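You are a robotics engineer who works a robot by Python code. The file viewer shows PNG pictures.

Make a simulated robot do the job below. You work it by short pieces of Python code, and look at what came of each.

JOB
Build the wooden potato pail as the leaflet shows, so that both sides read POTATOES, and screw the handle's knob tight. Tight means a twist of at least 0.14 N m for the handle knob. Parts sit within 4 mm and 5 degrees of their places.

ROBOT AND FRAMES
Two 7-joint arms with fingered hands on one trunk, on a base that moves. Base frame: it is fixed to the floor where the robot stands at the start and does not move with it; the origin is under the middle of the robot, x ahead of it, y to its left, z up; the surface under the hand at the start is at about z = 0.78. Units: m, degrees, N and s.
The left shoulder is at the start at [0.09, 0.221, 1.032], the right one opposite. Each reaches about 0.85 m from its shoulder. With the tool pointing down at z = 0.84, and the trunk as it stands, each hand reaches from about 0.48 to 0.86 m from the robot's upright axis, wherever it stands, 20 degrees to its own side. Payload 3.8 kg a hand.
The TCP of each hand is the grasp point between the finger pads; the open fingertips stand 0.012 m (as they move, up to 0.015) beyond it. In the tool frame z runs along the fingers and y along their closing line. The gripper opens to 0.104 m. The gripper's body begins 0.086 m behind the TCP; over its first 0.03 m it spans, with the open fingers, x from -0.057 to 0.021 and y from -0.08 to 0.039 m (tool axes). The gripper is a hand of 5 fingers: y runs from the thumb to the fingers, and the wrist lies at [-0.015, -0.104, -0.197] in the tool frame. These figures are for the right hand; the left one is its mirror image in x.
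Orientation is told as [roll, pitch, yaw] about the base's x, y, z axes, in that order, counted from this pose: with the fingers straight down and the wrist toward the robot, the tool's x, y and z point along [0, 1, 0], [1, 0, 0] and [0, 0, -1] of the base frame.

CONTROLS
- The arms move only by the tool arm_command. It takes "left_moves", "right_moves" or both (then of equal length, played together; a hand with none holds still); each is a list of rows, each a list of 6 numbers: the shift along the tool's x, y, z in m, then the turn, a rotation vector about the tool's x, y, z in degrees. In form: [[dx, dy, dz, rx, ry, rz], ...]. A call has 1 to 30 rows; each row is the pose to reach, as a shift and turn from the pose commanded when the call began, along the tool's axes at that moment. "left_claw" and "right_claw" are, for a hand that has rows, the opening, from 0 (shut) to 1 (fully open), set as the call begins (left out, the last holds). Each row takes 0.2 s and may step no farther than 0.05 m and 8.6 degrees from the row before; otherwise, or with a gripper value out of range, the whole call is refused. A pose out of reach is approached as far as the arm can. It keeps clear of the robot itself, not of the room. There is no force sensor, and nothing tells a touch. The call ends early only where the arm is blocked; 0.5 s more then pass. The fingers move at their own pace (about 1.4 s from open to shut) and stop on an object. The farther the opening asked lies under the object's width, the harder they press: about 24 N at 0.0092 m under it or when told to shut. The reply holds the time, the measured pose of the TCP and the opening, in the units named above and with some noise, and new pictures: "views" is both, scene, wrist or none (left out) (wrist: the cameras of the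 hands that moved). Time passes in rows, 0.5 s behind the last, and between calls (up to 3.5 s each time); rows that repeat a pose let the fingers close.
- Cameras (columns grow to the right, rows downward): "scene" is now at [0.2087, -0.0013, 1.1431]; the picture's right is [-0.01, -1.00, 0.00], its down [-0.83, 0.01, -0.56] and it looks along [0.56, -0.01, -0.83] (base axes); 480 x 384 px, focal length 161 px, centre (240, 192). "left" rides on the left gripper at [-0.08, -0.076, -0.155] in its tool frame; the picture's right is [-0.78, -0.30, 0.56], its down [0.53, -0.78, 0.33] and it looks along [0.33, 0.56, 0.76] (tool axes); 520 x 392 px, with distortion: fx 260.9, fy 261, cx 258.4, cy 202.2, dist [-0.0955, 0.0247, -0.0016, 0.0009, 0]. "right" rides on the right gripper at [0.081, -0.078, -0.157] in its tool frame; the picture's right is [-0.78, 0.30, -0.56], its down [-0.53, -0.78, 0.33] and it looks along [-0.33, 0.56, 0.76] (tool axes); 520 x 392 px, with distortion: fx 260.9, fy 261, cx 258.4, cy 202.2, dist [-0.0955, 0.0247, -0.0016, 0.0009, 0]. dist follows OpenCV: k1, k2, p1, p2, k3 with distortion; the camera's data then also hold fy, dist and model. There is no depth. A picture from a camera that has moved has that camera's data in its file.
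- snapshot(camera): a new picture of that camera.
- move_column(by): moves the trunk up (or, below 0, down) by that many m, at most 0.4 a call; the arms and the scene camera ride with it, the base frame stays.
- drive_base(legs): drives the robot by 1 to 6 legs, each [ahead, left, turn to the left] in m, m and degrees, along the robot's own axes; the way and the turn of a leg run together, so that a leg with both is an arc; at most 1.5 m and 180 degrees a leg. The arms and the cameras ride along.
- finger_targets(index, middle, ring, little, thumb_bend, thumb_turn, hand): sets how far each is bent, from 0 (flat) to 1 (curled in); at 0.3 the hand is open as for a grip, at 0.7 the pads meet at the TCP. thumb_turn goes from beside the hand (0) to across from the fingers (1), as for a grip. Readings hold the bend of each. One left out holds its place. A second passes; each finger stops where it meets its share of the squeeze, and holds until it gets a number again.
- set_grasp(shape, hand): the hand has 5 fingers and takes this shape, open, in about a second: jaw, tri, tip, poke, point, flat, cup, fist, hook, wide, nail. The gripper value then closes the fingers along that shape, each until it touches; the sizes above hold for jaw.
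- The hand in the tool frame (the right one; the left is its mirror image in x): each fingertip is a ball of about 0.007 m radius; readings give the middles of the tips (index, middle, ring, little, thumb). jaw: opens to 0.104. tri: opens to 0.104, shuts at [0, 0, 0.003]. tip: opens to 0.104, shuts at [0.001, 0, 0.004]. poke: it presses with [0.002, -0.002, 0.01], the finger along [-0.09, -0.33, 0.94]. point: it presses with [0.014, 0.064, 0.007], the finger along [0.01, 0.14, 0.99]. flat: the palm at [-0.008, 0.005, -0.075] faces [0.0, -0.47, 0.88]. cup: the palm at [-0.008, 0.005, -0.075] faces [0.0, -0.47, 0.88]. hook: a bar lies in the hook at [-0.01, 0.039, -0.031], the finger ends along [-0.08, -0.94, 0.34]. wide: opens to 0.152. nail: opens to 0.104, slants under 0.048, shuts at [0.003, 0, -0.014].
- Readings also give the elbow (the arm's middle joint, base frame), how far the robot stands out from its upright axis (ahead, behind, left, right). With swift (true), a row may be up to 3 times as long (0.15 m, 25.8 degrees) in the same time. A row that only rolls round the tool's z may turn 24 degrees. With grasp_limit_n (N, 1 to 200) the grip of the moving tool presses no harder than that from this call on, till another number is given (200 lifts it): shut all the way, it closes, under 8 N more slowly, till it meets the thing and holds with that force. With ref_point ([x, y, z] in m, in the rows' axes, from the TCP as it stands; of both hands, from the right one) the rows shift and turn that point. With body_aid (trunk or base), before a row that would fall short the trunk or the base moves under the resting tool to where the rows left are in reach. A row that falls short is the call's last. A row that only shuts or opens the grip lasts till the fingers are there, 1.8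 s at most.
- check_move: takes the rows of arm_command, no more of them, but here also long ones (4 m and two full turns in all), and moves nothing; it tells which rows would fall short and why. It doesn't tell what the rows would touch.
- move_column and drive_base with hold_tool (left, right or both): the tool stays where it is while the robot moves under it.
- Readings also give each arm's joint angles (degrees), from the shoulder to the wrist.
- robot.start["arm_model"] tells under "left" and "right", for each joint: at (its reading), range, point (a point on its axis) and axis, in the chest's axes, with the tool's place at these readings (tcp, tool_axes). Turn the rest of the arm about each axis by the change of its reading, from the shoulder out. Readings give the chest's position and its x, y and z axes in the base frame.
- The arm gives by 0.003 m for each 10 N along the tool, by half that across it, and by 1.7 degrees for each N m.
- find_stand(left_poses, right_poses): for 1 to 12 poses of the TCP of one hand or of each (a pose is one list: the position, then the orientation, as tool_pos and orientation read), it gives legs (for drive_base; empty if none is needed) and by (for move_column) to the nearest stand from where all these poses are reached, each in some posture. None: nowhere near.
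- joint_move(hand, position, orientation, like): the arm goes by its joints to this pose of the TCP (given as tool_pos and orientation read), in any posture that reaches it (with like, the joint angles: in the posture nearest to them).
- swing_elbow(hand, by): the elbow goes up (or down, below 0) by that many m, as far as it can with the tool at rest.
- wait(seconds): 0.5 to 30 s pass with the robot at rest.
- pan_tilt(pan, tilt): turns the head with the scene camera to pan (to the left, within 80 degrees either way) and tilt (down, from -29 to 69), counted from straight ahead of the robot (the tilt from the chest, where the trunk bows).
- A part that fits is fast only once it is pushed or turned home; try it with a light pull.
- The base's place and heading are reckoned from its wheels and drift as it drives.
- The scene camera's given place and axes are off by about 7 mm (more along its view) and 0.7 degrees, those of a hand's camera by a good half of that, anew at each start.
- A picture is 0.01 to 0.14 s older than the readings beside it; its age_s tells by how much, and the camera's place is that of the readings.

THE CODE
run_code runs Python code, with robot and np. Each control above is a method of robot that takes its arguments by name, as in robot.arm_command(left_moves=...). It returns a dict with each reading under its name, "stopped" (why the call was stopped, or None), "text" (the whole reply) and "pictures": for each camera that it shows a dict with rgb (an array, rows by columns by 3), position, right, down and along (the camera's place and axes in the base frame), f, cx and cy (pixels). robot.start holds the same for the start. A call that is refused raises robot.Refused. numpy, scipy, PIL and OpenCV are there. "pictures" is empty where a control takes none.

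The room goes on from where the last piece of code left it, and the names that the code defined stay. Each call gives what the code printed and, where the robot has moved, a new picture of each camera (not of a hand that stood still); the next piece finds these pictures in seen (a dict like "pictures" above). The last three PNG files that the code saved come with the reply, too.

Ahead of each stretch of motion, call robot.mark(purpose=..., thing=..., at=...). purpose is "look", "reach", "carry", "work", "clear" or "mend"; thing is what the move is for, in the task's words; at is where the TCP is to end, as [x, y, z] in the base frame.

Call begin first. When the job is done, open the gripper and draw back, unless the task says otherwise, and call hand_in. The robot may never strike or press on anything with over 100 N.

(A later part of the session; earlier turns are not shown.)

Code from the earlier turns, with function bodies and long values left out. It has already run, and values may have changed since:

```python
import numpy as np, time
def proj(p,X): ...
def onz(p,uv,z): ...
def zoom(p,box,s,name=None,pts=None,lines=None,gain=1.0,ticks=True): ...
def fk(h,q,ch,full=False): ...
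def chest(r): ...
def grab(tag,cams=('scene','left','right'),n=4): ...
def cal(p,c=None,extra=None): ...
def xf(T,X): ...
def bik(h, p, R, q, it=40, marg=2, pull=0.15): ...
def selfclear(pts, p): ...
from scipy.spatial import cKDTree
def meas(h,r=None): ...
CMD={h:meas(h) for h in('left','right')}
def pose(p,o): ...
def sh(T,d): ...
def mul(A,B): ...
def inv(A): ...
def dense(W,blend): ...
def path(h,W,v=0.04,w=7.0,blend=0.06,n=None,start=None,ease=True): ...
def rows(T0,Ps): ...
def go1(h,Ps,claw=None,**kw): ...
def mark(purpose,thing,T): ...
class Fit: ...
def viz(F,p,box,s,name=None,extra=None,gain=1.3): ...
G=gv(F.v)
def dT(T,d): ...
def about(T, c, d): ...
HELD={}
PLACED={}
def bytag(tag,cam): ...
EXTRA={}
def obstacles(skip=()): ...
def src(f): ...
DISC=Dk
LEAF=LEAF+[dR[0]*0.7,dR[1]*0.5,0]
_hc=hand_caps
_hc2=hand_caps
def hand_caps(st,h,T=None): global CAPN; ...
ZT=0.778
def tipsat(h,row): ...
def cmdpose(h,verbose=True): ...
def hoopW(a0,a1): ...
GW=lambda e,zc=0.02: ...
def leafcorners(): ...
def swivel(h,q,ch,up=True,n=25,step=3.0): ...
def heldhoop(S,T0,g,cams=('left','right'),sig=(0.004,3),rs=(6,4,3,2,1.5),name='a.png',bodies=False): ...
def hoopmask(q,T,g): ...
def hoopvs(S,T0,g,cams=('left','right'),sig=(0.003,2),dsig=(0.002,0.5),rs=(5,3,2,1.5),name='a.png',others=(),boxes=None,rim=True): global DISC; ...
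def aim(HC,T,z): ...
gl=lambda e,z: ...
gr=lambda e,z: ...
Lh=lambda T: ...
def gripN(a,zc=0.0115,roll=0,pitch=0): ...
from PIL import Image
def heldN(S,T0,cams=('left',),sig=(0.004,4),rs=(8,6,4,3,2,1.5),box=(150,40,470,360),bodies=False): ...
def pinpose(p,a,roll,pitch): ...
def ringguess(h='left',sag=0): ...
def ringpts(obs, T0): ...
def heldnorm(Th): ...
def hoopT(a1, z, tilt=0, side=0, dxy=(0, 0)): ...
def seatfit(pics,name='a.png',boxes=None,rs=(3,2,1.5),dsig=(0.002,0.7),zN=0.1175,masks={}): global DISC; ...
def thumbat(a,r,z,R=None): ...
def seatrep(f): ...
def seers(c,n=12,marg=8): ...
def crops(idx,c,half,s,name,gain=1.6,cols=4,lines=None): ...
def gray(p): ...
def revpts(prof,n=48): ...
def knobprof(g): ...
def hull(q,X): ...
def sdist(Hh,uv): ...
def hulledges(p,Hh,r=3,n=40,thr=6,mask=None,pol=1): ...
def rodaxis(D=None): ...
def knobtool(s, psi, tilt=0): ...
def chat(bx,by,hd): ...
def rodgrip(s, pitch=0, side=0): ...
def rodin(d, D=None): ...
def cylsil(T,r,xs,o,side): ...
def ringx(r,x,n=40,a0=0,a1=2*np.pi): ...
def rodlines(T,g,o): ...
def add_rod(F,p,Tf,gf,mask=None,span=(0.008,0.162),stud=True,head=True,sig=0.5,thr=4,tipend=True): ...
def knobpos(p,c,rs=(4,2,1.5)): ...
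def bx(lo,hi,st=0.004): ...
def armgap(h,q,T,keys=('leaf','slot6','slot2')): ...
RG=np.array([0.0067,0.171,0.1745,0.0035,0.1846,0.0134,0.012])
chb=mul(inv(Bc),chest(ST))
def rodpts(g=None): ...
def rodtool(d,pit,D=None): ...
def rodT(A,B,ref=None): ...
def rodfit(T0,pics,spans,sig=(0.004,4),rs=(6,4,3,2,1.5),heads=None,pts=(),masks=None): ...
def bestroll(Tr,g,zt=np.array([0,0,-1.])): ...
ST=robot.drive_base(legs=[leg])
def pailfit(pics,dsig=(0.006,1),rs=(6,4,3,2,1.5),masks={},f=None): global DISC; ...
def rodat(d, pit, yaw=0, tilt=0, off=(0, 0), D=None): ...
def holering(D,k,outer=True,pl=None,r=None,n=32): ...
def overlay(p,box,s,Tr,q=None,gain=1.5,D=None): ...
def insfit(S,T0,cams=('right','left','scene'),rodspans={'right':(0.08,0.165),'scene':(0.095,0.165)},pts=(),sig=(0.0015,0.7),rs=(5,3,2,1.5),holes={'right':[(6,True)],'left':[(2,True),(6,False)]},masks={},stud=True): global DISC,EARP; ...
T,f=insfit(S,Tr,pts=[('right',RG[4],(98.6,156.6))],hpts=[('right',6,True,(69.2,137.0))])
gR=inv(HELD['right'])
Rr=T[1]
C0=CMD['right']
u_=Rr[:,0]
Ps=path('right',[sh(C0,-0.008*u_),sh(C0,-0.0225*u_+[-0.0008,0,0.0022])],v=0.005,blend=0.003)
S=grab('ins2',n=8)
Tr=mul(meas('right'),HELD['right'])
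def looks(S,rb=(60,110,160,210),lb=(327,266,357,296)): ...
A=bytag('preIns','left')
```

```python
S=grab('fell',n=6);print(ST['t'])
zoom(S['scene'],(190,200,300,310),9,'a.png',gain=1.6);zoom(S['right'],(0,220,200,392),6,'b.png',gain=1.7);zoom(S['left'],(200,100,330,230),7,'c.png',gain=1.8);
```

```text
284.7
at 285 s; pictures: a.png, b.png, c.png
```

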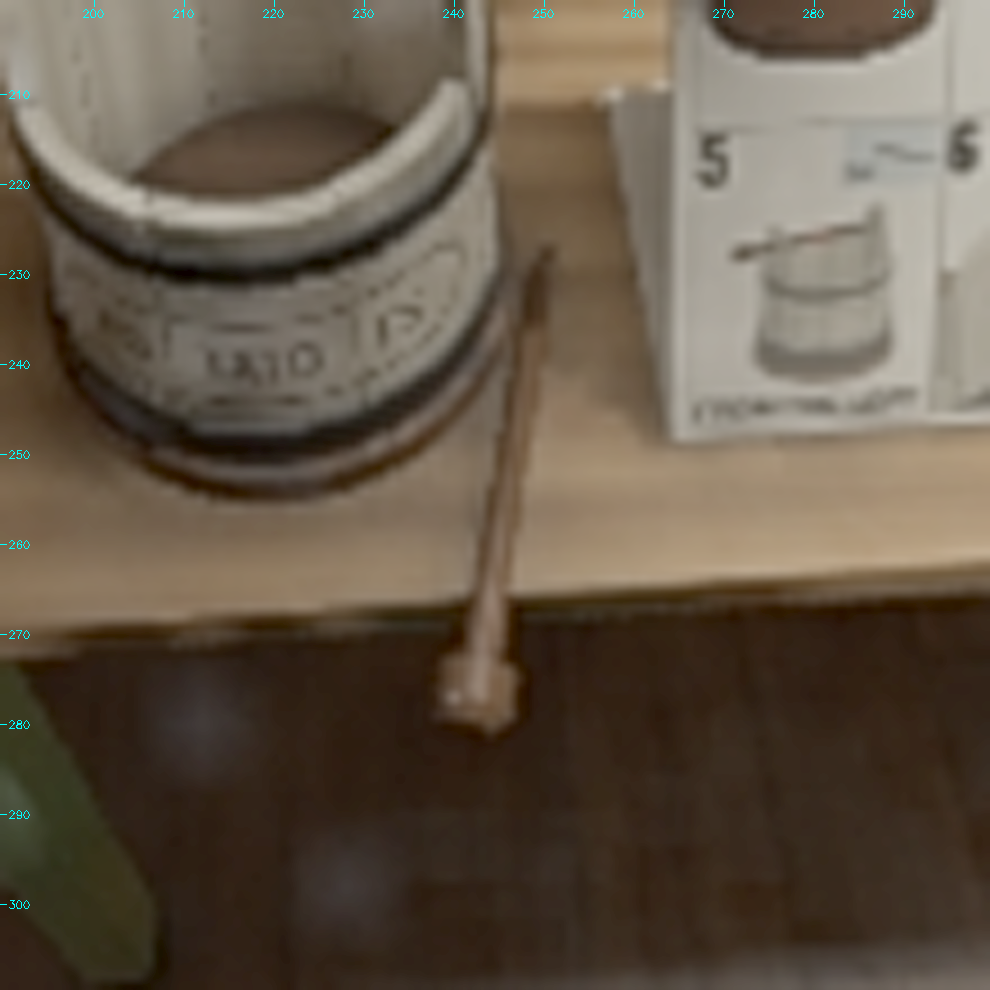

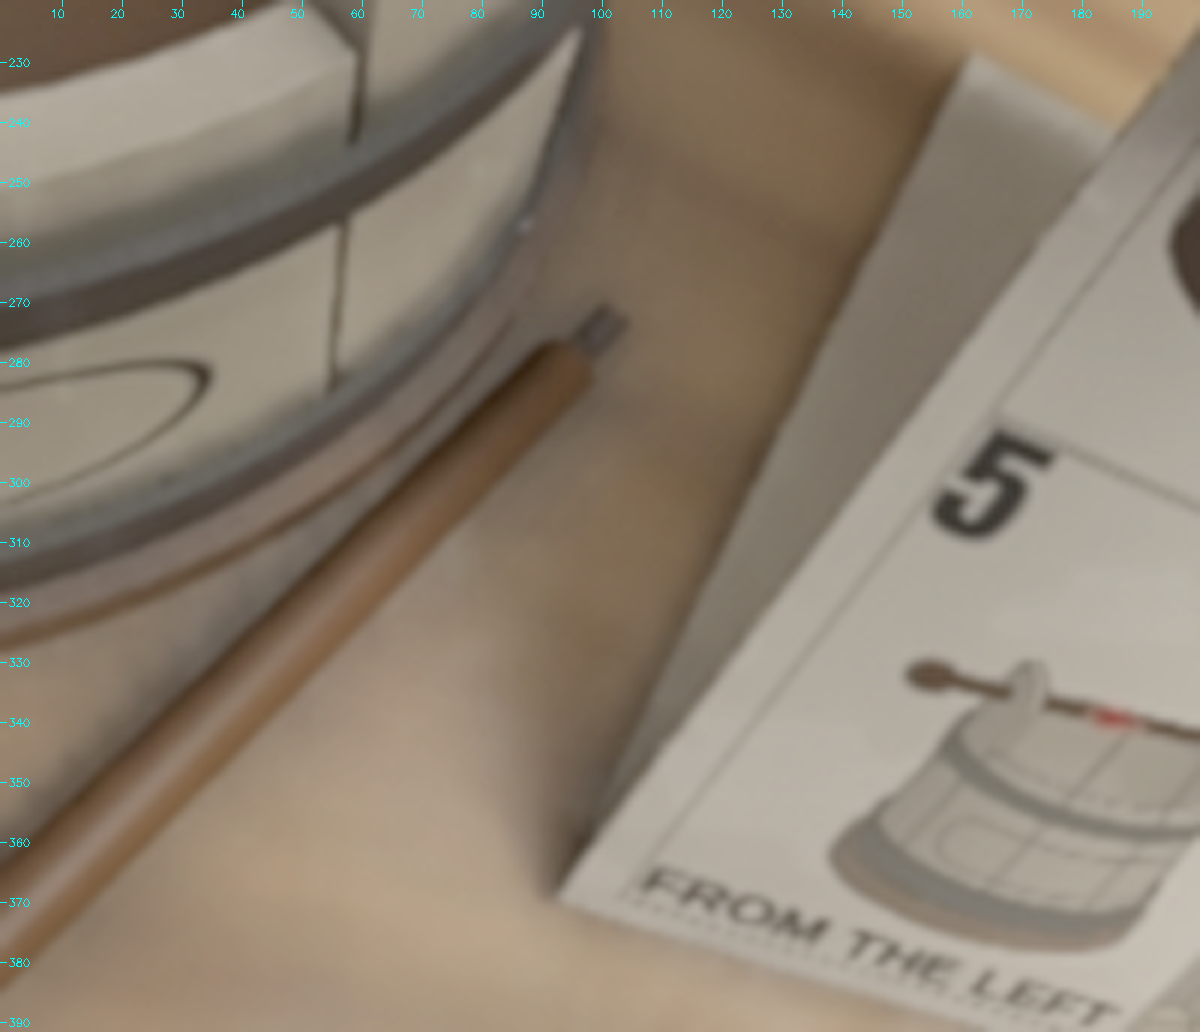

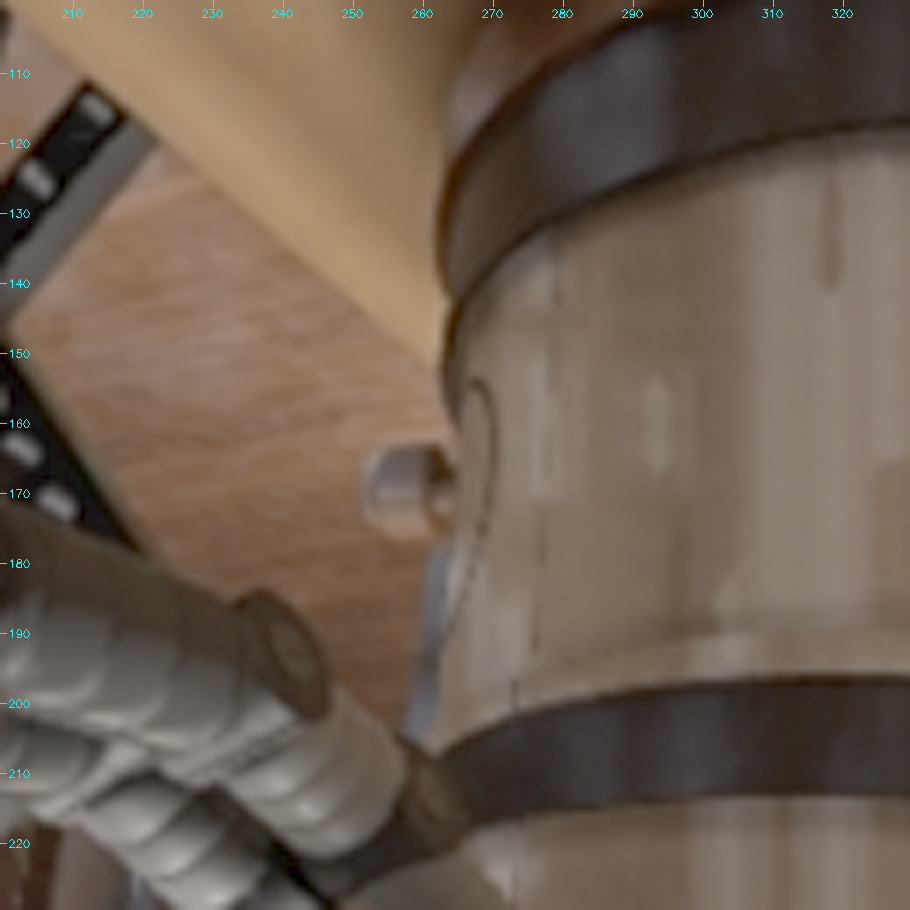

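```python
zr=ZT+0.0066
A=onz(cal(S['right']),np.array([102.2,272]),zr);B=onz(cal(S['scene']),np.array([242.8,272.7]),zr);print(A,B,np.linalg.norm(A-B),onz(cal(S['scene']),np.array([250.3,227.3]),zr))
T0=rodT(A,B)
f=Fit();f.add('d',np.zeros(6),[.004,.004,.0005,1e-6,np.radians(0.2),np.radians(2)]);Tf=lambda v:about(T0,[0.1,0,0],v['d'])
for r_ in(3,2,1.5):
    f.terms=[];add_rod(f,S['right'],Tf,lambda v:RG,span=(0.05,0.16),head=False,tipend=False);add_rod(f,S['scene'],Tf,lambda v:RG,span=(0.004,0.15),sig=0.8)
    f.pt(S['right'],lambda v:xf(Tf(v),np.array([RG[4],0,0])),(102.2,272),0.6);f.pt(S['scene'],lambda v:xf(Tf(v),np.array([-0.0075,0,0])),(242.7,276.6),0.5);f.pt(S['left'],lambda v:xf(Tf(v),np.array([-0.0075,0,0])),(257.5,169.5),1.0)
    f.search(r_);f.solve(2)
RT=Tf(f.v);f.rep(['d']);print(RT[0],np.degrees(np.arctan2(RT[1][1,0],RT[1][0,0])))
E=onz(f.cam(S['scene']),np.array([[200,270.9],[230,268.1],[260,265.3],[290,262.8]]),ZT);print(np.round(E,4),np.round(xf(inv(RT),E),4))
Image.fromarray(np.hstack([viz(f,S['scene'],(215,215,285,290),12,extra=rodlines(RT,RG,f.cam(S['scene'])['position'])),viz(f,S['left'],(230,140,290,200),15,extra=rodlines(RT,RG,f.cam(S['left'])['position']),gain=1.7)])).save('a.png')
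fp=seatfit([S['left'],S['scene']],boxes=[(250,60,430,320),(180,170,270,265)],rs=(4,3,2,1.5),name='b.png',dsig=(0.003,1))
for j in sorted(PLACED):print(j,np.round(fp.v['pl%d'%j][:3]*1e3,1),np.round(np.degrees(fp.v['pl%d'%j][3:]),1))
```

```text
[0.4078 0.1536 0.7846] [0.2284 0.1899 0.7846] 0.1830782796734045 [0.4054 0.1539 0.7846]
rms 0.69 med 0.54
d [-0.0016  0.0001  0.0003  0.      0.0002 -0.0002] sd [0.001  0.0008 0.0005 0.     0.0034 0.0028]
[0.2253 0.1906 0.7849] -11.454538693636136
[[0.2392 0.3355 0.778 ]
 [0.247  0.2332 0.778 ]
 [0.2549 0.1286 0.778 ]
 [0.2619 0.0217 0.778 ]] [[-0.0152  0.1447 -0.0069]
 [ 0.0127  0.046  -0.0069]
 [ 0.0413 -0.055  -0.0069]
 [ 0.0694 -0.1583 -0.0069]]
disc [0.393  0.2719 0.8041 3.6508 0.0905] moved [-0.3  2.2  0.2] rms 0.6
N off mm [1.  1.  0.9] tilt [ 0.6 -0.6] sd [0.7 0.7 0.6]
W off mm [ 0.6  0.5 -3. ] tilt [1.6 2.5] sd [0.7 0.8 0.9]
0 [ 0.  -0.1  0.3] [-0.1 -0.5  0.5]
1 [-0.2 -0.   0.6] [ 0.  -0.2  0. ]
2 [ 0.   0.1 -0.7] [-0.2 -0.1 -0.1]
3 [ 0.  0. -0.] [-0.1  0.1 -0.2]
4 [ 0.  0. -0.] [-0.1  0.2 -0.2]
5 [-0.1 -0.   0. ] [ 0.  -0.4  0.1]
6 [ 0.  -0.1 -0.6] [ 0.3 -0.1  0.7]
7 [0.  0.  0.5] [-0.1 -0.6 -0.1]
at 285 s; pictures: a.png, b.png
```

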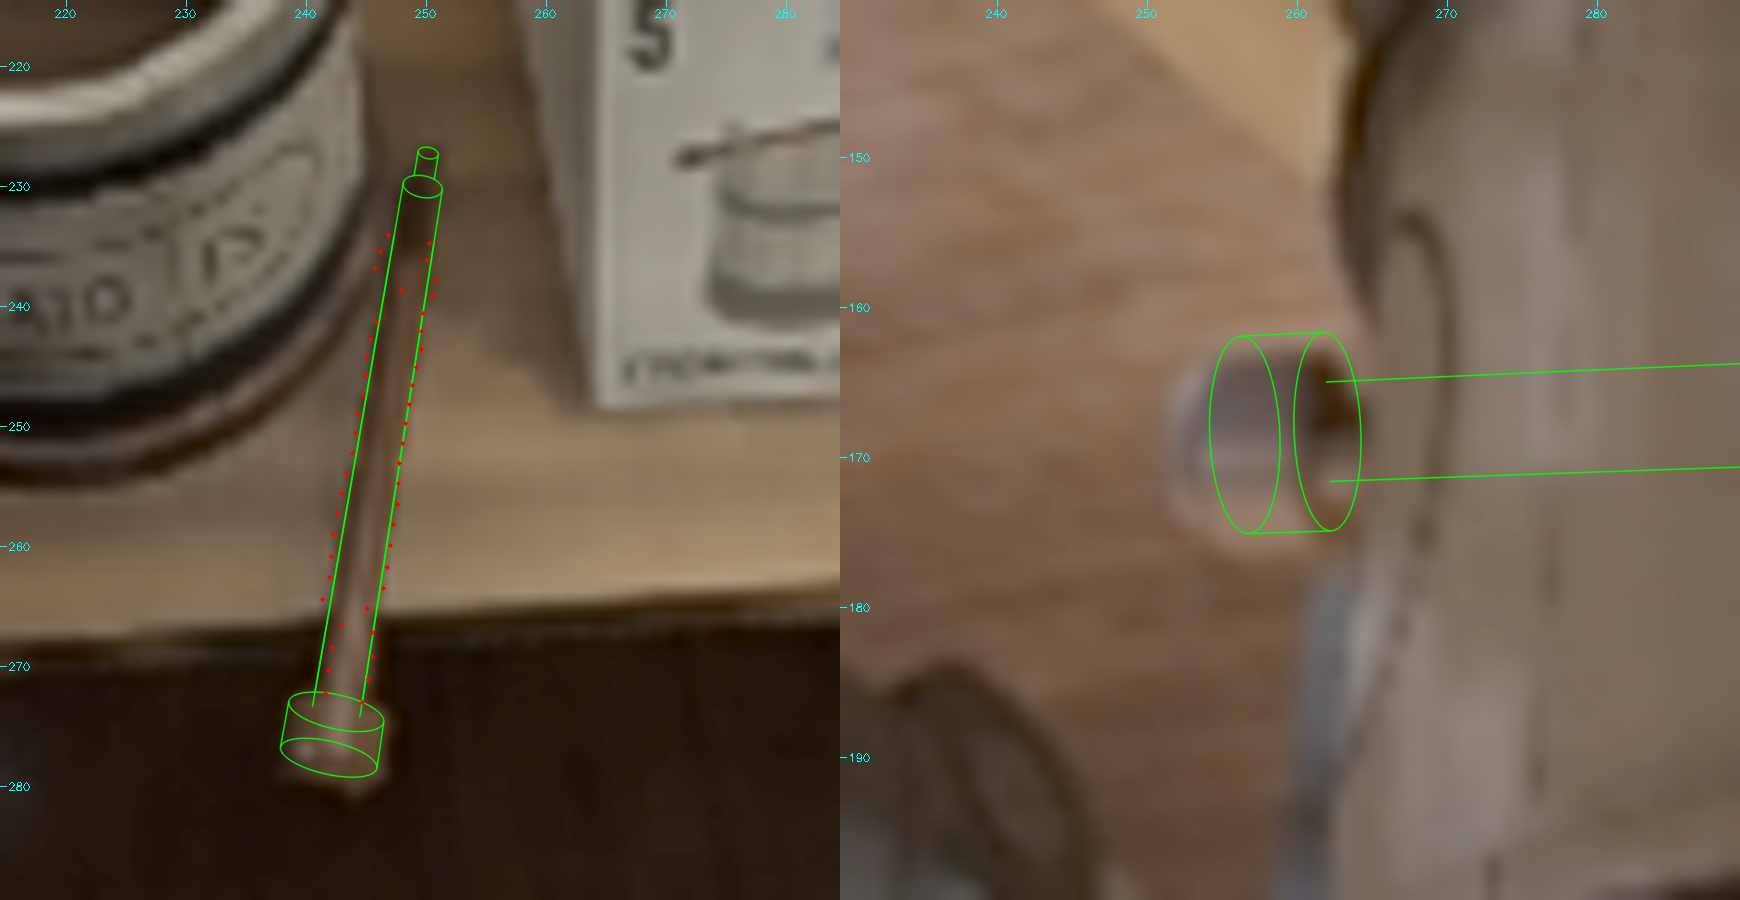

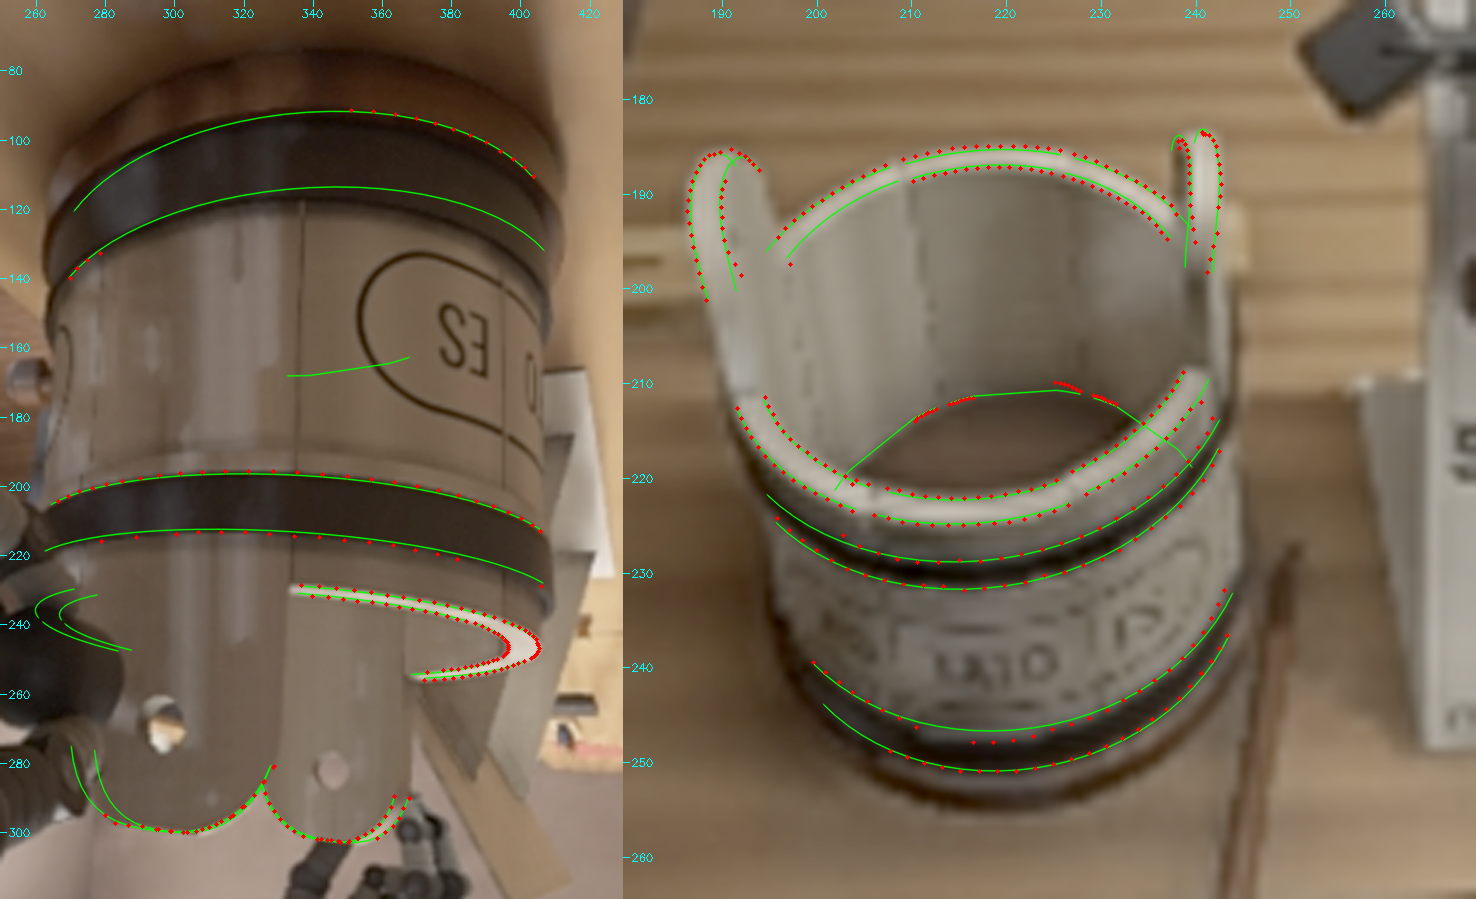

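```python
import time
S=grab('ctx_start')
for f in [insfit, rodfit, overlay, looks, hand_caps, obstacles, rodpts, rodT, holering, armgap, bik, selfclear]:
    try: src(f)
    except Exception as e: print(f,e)
from PIL import Image
im=np.hstack([np.array(Image.fromarray(S[c]['rgb'].astype(np.uint8)).resize((650,490))) for c in ('scene','left','right')])
Image.fromarray(im).save('/tmp/all.png')
print(ST['text'])
```

```text
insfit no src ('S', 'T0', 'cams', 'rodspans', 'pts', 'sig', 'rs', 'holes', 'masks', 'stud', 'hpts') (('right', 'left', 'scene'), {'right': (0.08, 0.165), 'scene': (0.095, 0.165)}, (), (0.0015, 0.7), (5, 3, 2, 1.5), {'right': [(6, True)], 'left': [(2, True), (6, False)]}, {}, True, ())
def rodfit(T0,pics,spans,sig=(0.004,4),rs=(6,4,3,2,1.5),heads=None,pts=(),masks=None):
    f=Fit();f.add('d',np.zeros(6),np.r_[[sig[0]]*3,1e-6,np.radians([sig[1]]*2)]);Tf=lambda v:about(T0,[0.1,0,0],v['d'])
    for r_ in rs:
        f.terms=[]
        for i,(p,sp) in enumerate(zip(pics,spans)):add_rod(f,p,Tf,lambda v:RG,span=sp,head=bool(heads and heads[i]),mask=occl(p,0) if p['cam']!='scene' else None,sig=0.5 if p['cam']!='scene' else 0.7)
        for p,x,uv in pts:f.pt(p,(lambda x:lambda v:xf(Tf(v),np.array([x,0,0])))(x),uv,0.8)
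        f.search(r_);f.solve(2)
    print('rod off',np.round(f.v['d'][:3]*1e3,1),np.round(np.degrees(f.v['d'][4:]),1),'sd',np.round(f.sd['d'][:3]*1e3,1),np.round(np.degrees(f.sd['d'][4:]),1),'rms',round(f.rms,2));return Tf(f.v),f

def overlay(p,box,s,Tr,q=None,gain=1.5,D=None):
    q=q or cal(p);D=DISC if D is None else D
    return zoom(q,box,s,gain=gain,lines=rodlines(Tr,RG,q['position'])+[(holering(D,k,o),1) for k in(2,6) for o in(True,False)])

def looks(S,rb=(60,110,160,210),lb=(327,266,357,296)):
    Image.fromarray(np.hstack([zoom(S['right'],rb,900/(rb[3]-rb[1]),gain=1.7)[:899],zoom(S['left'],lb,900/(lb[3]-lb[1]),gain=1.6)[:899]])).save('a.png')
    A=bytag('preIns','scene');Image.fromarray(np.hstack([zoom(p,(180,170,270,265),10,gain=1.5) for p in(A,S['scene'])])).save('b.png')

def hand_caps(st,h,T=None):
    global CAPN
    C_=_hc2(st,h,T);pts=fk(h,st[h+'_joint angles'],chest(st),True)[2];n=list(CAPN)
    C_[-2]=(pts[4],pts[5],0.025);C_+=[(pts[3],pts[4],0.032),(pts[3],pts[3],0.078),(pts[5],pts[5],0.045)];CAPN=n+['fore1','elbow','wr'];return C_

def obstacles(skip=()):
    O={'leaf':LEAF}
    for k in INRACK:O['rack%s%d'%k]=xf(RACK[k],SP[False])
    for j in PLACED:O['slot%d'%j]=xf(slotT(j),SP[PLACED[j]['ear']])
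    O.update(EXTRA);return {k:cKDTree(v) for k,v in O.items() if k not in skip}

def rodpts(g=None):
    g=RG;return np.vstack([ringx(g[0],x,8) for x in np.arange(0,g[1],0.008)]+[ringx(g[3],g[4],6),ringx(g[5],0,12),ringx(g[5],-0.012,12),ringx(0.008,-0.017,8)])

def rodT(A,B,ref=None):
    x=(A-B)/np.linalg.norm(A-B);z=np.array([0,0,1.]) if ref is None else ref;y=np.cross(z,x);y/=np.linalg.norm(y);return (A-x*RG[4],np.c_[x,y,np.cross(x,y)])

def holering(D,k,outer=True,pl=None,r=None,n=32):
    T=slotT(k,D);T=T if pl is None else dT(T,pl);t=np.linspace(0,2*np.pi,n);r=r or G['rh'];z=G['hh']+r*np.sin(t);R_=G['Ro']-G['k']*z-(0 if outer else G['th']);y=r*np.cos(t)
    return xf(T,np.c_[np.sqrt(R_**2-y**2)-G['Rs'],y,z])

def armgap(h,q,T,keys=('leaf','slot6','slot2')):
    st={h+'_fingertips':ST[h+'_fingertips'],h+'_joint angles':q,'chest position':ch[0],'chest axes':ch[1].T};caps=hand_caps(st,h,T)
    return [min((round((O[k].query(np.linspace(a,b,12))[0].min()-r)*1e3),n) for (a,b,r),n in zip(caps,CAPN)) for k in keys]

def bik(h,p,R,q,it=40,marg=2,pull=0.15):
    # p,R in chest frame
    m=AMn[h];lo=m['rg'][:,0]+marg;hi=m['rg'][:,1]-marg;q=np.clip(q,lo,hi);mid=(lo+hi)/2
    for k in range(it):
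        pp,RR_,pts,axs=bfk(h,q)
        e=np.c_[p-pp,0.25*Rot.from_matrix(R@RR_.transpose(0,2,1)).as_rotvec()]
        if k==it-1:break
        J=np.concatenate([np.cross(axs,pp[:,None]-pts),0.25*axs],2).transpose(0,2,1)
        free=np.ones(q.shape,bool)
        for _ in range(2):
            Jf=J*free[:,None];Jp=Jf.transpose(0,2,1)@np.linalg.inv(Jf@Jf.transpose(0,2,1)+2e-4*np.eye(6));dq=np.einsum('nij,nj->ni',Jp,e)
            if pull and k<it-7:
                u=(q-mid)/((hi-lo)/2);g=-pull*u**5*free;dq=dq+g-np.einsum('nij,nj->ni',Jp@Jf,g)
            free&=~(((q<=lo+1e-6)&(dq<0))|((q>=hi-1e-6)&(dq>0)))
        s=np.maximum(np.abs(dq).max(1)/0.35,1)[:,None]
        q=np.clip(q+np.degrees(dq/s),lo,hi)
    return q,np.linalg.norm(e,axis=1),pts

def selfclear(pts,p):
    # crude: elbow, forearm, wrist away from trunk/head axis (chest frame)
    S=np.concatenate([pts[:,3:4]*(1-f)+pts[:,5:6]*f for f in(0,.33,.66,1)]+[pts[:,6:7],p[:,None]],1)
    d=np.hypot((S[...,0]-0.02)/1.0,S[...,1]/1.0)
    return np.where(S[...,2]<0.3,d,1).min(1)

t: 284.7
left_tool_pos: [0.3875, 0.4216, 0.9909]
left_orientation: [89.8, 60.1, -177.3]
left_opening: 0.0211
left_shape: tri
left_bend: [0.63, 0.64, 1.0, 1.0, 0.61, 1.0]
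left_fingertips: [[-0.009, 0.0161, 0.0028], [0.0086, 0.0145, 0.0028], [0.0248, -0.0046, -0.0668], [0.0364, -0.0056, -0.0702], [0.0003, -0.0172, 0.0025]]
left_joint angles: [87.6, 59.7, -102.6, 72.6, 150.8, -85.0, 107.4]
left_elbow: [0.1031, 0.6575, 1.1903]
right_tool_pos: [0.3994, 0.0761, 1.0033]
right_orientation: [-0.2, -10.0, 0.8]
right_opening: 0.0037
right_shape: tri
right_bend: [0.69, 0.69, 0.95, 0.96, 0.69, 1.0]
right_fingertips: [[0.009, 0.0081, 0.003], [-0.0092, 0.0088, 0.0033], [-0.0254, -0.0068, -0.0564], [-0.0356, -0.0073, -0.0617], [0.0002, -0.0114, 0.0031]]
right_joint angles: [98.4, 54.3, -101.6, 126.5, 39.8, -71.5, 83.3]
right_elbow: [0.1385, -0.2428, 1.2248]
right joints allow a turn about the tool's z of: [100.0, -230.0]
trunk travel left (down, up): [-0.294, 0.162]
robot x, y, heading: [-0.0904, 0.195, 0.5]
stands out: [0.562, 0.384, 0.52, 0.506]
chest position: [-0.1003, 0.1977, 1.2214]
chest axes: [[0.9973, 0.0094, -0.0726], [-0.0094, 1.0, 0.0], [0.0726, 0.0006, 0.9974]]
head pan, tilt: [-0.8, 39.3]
at 285 s; pictures: all.png
```

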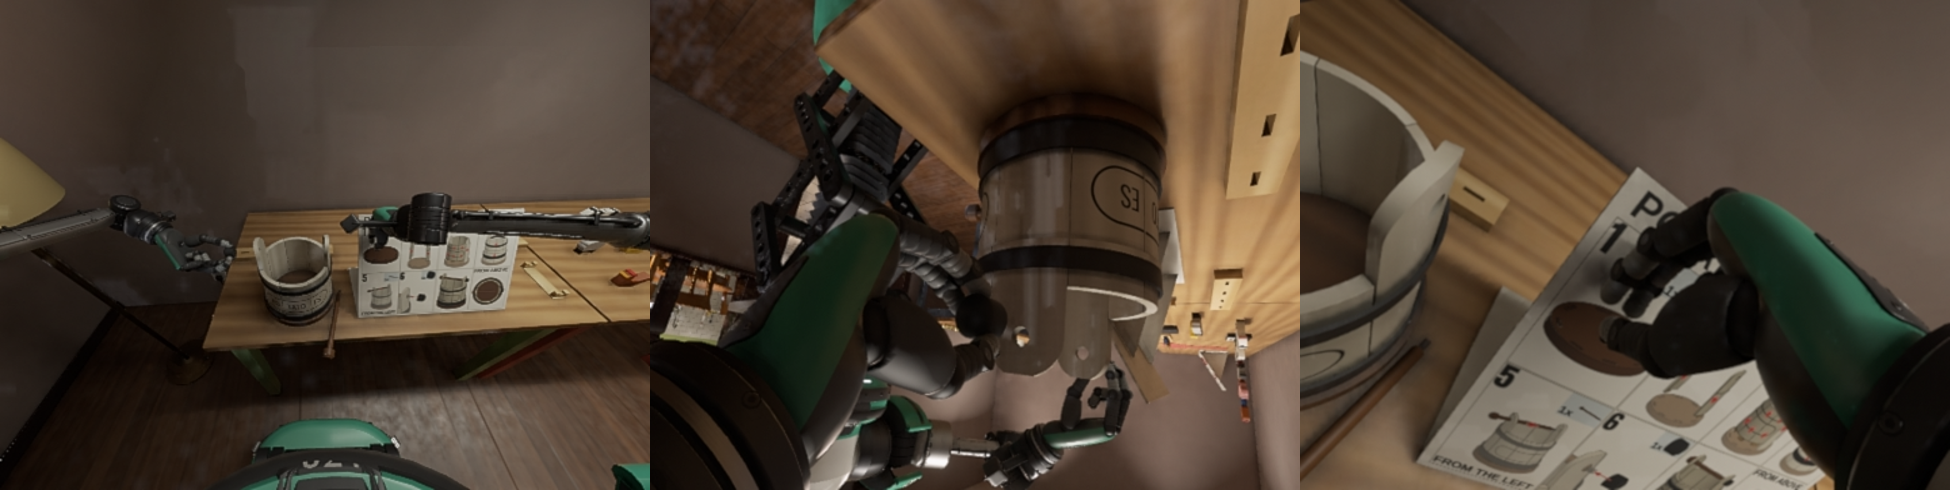

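```python
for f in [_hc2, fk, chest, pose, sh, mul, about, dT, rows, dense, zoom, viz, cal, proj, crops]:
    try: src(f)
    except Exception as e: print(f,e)
print(CAPN, LEAF.shape, LEAF.min(0), LEAF.max(0), list(EXTRA), G)
Image.fromarray(zoom(S['scene'],(180,150,330,300),8,gain=1.5)).save('a.png')
```

```text
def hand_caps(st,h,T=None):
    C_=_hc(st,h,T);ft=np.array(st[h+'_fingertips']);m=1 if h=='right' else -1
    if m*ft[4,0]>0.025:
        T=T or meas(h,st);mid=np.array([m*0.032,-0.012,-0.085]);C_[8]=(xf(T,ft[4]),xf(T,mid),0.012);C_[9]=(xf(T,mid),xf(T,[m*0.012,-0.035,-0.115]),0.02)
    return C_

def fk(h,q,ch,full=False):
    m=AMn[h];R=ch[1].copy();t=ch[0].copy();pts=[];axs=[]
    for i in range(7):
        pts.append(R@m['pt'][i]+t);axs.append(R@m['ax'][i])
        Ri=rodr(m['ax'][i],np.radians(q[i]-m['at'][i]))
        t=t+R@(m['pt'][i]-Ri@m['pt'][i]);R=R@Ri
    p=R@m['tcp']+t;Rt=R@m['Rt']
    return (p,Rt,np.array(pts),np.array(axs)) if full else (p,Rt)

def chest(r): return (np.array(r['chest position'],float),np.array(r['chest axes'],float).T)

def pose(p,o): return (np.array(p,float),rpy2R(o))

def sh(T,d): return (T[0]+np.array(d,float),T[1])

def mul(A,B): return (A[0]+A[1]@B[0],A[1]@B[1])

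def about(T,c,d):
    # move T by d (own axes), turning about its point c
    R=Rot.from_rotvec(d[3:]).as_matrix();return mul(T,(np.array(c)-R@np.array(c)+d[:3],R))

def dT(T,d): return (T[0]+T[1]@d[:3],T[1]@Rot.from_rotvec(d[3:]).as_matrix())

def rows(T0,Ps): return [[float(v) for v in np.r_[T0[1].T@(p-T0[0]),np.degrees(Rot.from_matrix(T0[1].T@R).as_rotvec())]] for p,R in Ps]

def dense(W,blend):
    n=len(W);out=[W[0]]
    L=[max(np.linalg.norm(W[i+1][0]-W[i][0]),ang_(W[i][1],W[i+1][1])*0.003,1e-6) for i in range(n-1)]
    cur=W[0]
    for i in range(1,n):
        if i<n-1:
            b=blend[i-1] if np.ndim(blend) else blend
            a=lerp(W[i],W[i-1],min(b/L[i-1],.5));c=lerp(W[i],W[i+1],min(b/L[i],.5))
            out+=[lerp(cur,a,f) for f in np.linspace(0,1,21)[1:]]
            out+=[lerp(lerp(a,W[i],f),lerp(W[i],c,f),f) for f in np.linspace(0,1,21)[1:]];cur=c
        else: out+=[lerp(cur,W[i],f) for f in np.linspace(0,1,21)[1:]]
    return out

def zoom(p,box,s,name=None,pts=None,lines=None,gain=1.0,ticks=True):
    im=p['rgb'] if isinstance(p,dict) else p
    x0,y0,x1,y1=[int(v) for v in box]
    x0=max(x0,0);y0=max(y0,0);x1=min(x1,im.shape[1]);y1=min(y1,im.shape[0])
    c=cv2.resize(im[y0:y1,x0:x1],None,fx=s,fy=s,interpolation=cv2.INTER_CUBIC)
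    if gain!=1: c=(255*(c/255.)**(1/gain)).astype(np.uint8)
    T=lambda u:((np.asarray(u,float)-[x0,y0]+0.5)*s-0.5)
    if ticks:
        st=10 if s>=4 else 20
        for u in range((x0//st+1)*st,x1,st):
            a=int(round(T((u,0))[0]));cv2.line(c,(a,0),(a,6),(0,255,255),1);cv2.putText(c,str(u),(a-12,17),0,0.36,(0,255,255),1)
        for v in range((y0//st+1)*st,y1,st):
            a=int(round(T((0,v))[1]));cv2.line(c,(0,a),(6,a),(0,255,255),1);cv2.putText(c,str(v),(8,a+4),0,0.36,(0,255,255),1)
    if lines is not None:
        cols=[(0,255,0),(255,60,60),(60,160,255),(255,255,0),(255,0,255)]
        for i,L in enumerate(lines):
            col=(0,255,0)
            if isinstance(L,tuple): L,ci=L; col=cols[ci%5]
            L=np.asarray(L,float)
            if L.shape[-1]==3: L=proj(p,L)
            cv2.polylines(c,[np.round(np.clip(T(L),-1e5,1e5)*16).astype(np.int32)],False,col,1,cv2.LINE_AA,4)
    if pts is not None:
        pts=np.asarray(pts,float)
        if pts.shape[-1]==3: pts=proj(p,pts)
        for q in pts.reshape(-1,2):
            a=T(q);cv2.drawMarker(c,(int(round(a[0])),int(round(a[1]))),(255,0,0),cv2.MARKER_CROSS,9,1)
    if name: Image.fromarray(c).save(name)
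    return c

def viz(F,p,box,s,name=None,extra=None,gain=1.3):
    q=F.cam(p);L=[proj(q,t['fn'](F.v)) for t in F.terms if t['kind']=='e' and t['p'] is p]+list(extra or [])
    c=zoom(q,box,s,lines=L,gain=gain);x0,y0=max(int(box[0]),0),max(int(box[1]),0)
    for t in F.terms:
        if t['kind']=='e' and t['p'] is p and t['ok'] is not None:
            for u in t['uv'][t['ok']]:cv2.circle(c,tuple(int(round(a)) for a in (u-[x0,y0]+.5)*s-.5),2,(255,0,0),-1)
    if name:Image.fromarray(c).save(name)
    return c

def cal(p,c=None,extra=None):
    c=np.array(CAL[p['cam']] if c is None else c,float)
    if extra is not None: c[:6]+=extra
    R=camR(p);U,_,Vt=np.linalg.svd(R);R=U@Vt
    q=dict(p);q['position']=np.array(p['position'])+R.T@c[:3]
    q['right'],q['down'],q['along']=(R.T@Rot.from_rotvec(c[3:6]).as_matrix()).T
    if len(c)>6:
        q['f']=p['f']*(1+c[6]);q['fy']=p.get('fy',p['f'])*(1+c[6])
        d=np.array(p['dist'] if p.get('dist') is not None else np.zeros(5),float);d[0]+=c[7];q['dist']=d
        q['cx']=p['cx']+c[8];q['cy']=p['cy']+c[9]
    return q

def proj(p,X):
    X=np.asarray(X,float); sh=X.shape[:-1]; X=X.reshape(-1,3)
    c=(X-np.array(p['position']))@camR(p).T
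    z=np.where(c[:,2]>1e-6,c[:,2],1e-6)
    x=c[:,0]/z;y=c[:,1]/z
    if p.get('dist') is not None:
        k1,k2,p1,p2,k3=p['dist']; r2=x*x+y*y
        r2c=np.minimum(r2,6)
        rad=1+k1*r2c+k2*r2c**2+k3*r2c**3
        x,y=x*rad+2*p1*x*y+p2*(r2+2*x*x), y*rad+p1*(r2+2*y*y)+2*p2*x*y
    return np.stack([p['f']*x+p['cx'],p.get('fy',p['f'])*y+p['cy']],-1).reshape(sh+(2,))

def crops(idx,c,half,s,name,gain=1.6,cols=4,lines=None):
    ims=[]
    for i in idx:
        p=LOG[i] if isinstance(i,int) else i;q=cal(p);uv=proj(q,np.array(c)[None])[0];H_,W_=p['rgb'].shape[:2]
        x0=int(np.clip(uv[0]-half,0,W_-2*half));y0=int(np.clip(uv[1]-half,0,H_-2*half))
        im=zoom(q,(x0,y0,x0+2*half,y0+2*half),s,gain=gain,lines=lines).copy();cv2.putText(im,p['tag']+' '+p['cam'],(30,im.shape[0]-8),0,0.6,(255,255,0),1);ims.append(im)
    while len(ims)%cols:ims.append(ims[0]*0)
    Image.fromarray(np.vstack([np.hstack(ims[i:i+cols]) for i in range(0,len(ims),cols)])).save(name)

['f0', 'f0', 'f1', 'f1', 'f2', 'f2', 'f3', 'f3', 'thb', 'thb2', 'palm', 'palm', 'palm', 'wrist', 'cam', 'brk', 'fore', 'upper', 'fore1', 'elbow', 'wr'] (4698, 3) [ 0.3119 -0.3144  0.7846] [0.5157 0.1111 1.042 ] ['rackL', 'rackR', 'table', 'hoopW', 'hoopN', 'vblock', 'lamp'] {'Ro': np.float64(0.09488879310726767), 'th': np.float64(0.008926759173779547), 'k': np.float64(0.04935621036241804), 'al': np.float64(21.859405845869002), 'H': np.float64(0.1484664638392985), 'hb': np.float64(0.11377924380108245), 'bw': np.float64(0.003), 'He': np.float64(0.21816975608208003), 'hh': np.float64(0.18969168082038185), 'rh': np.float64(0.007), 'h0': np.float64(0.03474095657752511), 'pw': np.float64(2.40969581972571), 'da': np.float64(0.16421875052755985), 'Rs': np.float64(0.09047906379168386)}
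at 285 s; pictures: a.png
```

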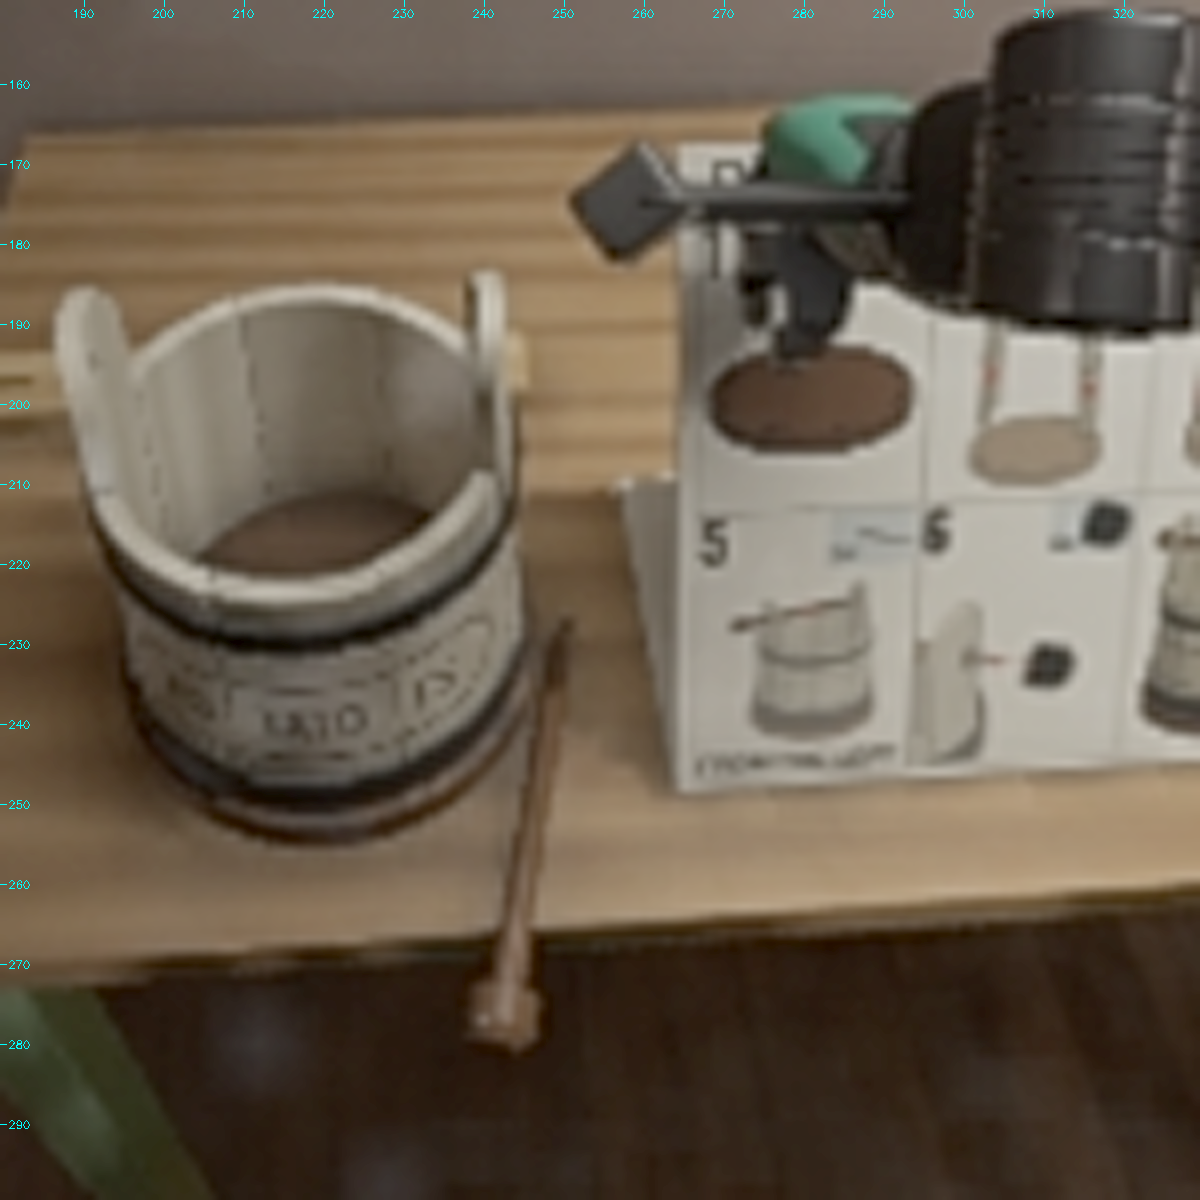

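```python
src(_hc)
TIPR=np.array([[0.009,0.0155,0.003],[-0.009,0.0155,0.003],[-0.0254,-0.0068,-0.0564],[-0.0356,-0.0073,-0.0617],[0.0002,-0.0172,0.0025]])
# leaflet plane
c0=LEAF.mean(0)
m_=(LEAF[:,2]>0.85)
import numpy.linalg as la
A=np.c_[np.ones(m_.sum()),LEAF[m_,1],LEAF[m_,2]-0.9927]
co=la.lstsq(A,LEAF[m_,0],rcond=None)[0];print(co,np.std(A@co-LEAF[m_,0]))
print([ (z,np.round(LEAF[(abs(LEAF[:,2]-z)<0.004)&(abs(LEAF[:,1]-y)<0.006)][:,0],3)) for z in (0.99,1.04) for y in (0.1,0,-0.1,-0.2)])
print(rodin(0.19),rodin(0))
```

```text
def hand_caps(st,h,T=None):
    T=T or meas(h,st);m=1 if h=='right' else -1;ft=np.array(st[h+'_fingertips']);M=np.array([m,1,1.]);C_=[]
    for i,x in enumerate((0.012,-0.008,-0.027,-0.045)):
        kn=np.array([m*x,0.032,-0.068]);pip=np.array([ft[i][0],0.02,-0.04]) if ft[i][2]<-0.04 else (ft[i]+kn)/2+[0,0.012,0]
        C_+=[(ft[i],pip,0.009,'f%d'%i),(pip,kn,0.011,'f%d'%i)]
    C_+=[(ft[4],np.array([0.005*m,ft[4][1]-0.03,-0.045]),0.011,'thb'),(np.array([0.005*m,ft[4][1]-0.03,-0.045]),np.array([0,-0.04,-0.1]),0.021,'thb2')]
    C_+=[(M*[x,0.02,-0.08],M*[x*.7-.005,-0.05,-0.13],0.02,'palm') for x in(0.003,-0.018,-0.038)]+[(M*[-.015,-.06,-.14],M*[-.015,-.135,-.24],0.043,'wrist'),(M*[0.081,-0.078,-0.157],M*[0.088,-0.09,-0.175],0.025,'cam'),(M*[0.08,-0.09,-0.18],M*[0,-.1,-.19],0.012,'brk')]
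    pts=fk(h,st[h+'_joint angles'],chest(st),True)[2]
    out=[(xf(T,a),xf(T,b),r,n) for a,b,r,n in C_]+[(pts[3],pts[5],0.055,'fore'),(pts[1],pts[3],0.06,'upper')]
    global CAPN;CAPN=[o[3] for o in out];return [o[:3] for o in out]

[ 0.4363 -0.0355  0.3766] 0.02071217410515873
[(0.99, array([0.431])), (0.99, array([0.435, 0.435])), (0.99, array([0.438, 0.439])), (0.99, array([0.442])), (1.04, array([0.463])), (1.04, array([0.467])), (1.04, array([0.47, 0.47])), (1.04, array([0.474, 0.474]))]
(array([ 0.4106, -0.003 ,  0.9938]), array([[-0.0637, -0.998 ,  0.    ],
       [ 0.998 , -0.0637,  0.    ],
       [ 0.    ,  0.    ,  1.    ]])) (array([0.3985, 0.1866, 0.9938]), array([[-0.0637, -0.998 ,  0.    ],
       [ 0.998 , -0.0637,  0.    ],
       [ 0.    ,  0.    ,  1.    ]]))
at 285 s; pictures: none, as the robot has not moved
```

```python
def headgrip(tx,ty,back=0.0065):
    # rod frame in the tool frame: rod axis = tool z leaned by tx toward tool +x and ty toward tool +y (deg)
    a=np.array([np.tan(np.radians(tx)),np.tan(np.radians(ty)),1.]);a/=np.linalg.norm(a)
    z=np.array([0,-1.,0]);y=np.cross(z,a);y/=np.linalg.norm(y);Rr=np.c_[a,y,np.cross(a,y)]
    return (np.array([0,-0.0008,0.003])+a*back,Rr)
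Oleaf=cKDTree(LEAF)
def handgap(T,tips=TIPR,tree=Oleaf):
    st={'right_fingertips':tips,'right_joint angles':ST['right_joint angles'],'chest position':ST['chest position'],'chest axes':ST['chest axes']}
    caps=_hc(st,'right',T)[:-2]
    X=np.vstack([np.linspace(a,b,8) for a,b,r in caps]);d=tree.query(X)[0].reshape(len(caps),8).min(1)-np.array([c[2] for c in caps]);i=d.argmin()
    return d[i],CAPN[i]
for tx,ty in [(0,0),(8,0),(12,0),(16,0),(20,0),(12,6),(16,6),(16,10),(20,8),(12,-6),(0,15),(-12,0),(-16,6),(-20,0),(-20,8)]:
    Hh=headgrip(tx,ty);out=[]
    for roll in range(-180,180,15):
        g=min(handgap(mul(rodat(d,roll,yaw=y_),inv(Hh))) for d,y_ in((0.188,-3),(0.14,-2),(0.1,-1),(0.05,0),(0.005,0)))
        if g[0]>-0.004:out.append(f'{roll}:{g[0]*1e3:.0f}{g[1]}')
    print(tx,ty,out)
print(rodat(0.188,0,yaw=-3)[0],rodat(0.188,0,yaw=3)[0])
```

```text
0 0 ['30:-4wrist']
8 0 []
12 0 []
16 0 []
20 0 ['-165:-1wrist', '-150:-4f3']
12 6 []
16 6 []
16 10 []
20 8 ['-165:3wrist', '-150:-3f3']
12 -6 []
0 15 []
-12 0 ['45:-4brk']
-16 6 ['0:-4f0']
-20 0 ['0:-1f0', '15:1cam']
-20 8 ['0:-3f0']
[ 0.4004 -0.0014  0.9938] [ 0.4205 -0.0001  0.9938]
at 285 s; pictures: none, as the robot has not moved
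```

```python
DN=DISC.copy();DN[:2]+=[-0.029,0.0135];DN[2]=0.803
for tx,ty in [(0,0),(-6,0),(-10,0)]:
    Hh=headgrip(tx,ty);out=[]
    for roll in range(-180,180,10):
        g=min(handgap(mul(rodat(d,roll,yaw=y_,D=DN),inv(Hh))) for d,y_ in((0.188,-2),(0.14,-1.5),(0.1,-1),(0.05,0),(0.005,0)))
        if g[0]>0.003:out.append(f'{roll}:{g[0]*1e3:.0f}{g[1]}')
    print(tx,ty,out)
Hh=headgrip(0,0)
for roll in (0,30,60,-30):
    T=mul(rodat(0.1,roll,D=DN),inv(Hh));print(roll,np.round(T[1].T,2).tolist(),np.round(xf(T,[-0.015,-0.104,-0.197]),3),np.round(xf(T,[0.081,-0.078,-0.157]),3))
print(RT,chb)
```

```text
0 0 ['-20:5f0', '-10:8f0', '0:3cam']
-6 0 ['-30:4f0', '-20:7f0', '-10:10f0', '0:9cam']
-10 0 ['-40:3f0', '-30:5f0', '-20:8f0', '-10:12f0', '0:17f0']
0 [[1.0, 0.06, 0.0], [0.0, 0.0, -1.0], [-0.06, 1.0, 0.0]] [ 0.374 -0.107  1.096] [ 0.467 -0.061  1.07 ]
30 [[0.86, 0.06, -0.5], [-0.5, -0.03, -0.87], [-0.06, 1.0, 0.0]] [ 0.428 -0.103  1.09 ] [ 0.495 -0.059  1.019]
60 [[0.5, 0.03, -0.87], [-0.86, -0.06, -0.5], [-0.06, 1.0, 0.0]] [ 0.471 -0.101  1.057] [ 0.494 -0.059  0.961]
-30 [[0.86, 0.06, 0.5], [0.5, 0.03, -0.87], [-0.06, 1.0, 0.0]] [ 0.325 -0.11   1.075] [ 0.418 -0.064  1.1  ]
(array([0.2253, 0.1906, 0.7849]), array([[ 0.9801,  0.1986,  0.0002],
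       [-0.1986,  0.9801, -0.    ],
       [-0.0002, -0.    ,  1.    ]])) (array([-0.0109, -0.0006,  1.2223]), array([[ 0.9974, -0.0057,  0.0713],
       [ 0.0057,  1.    ,  0.0004],
       [-0.0713,  0.0001,  0.9975]]))
at 285 s; pictures: none, as the robot has not moved
```

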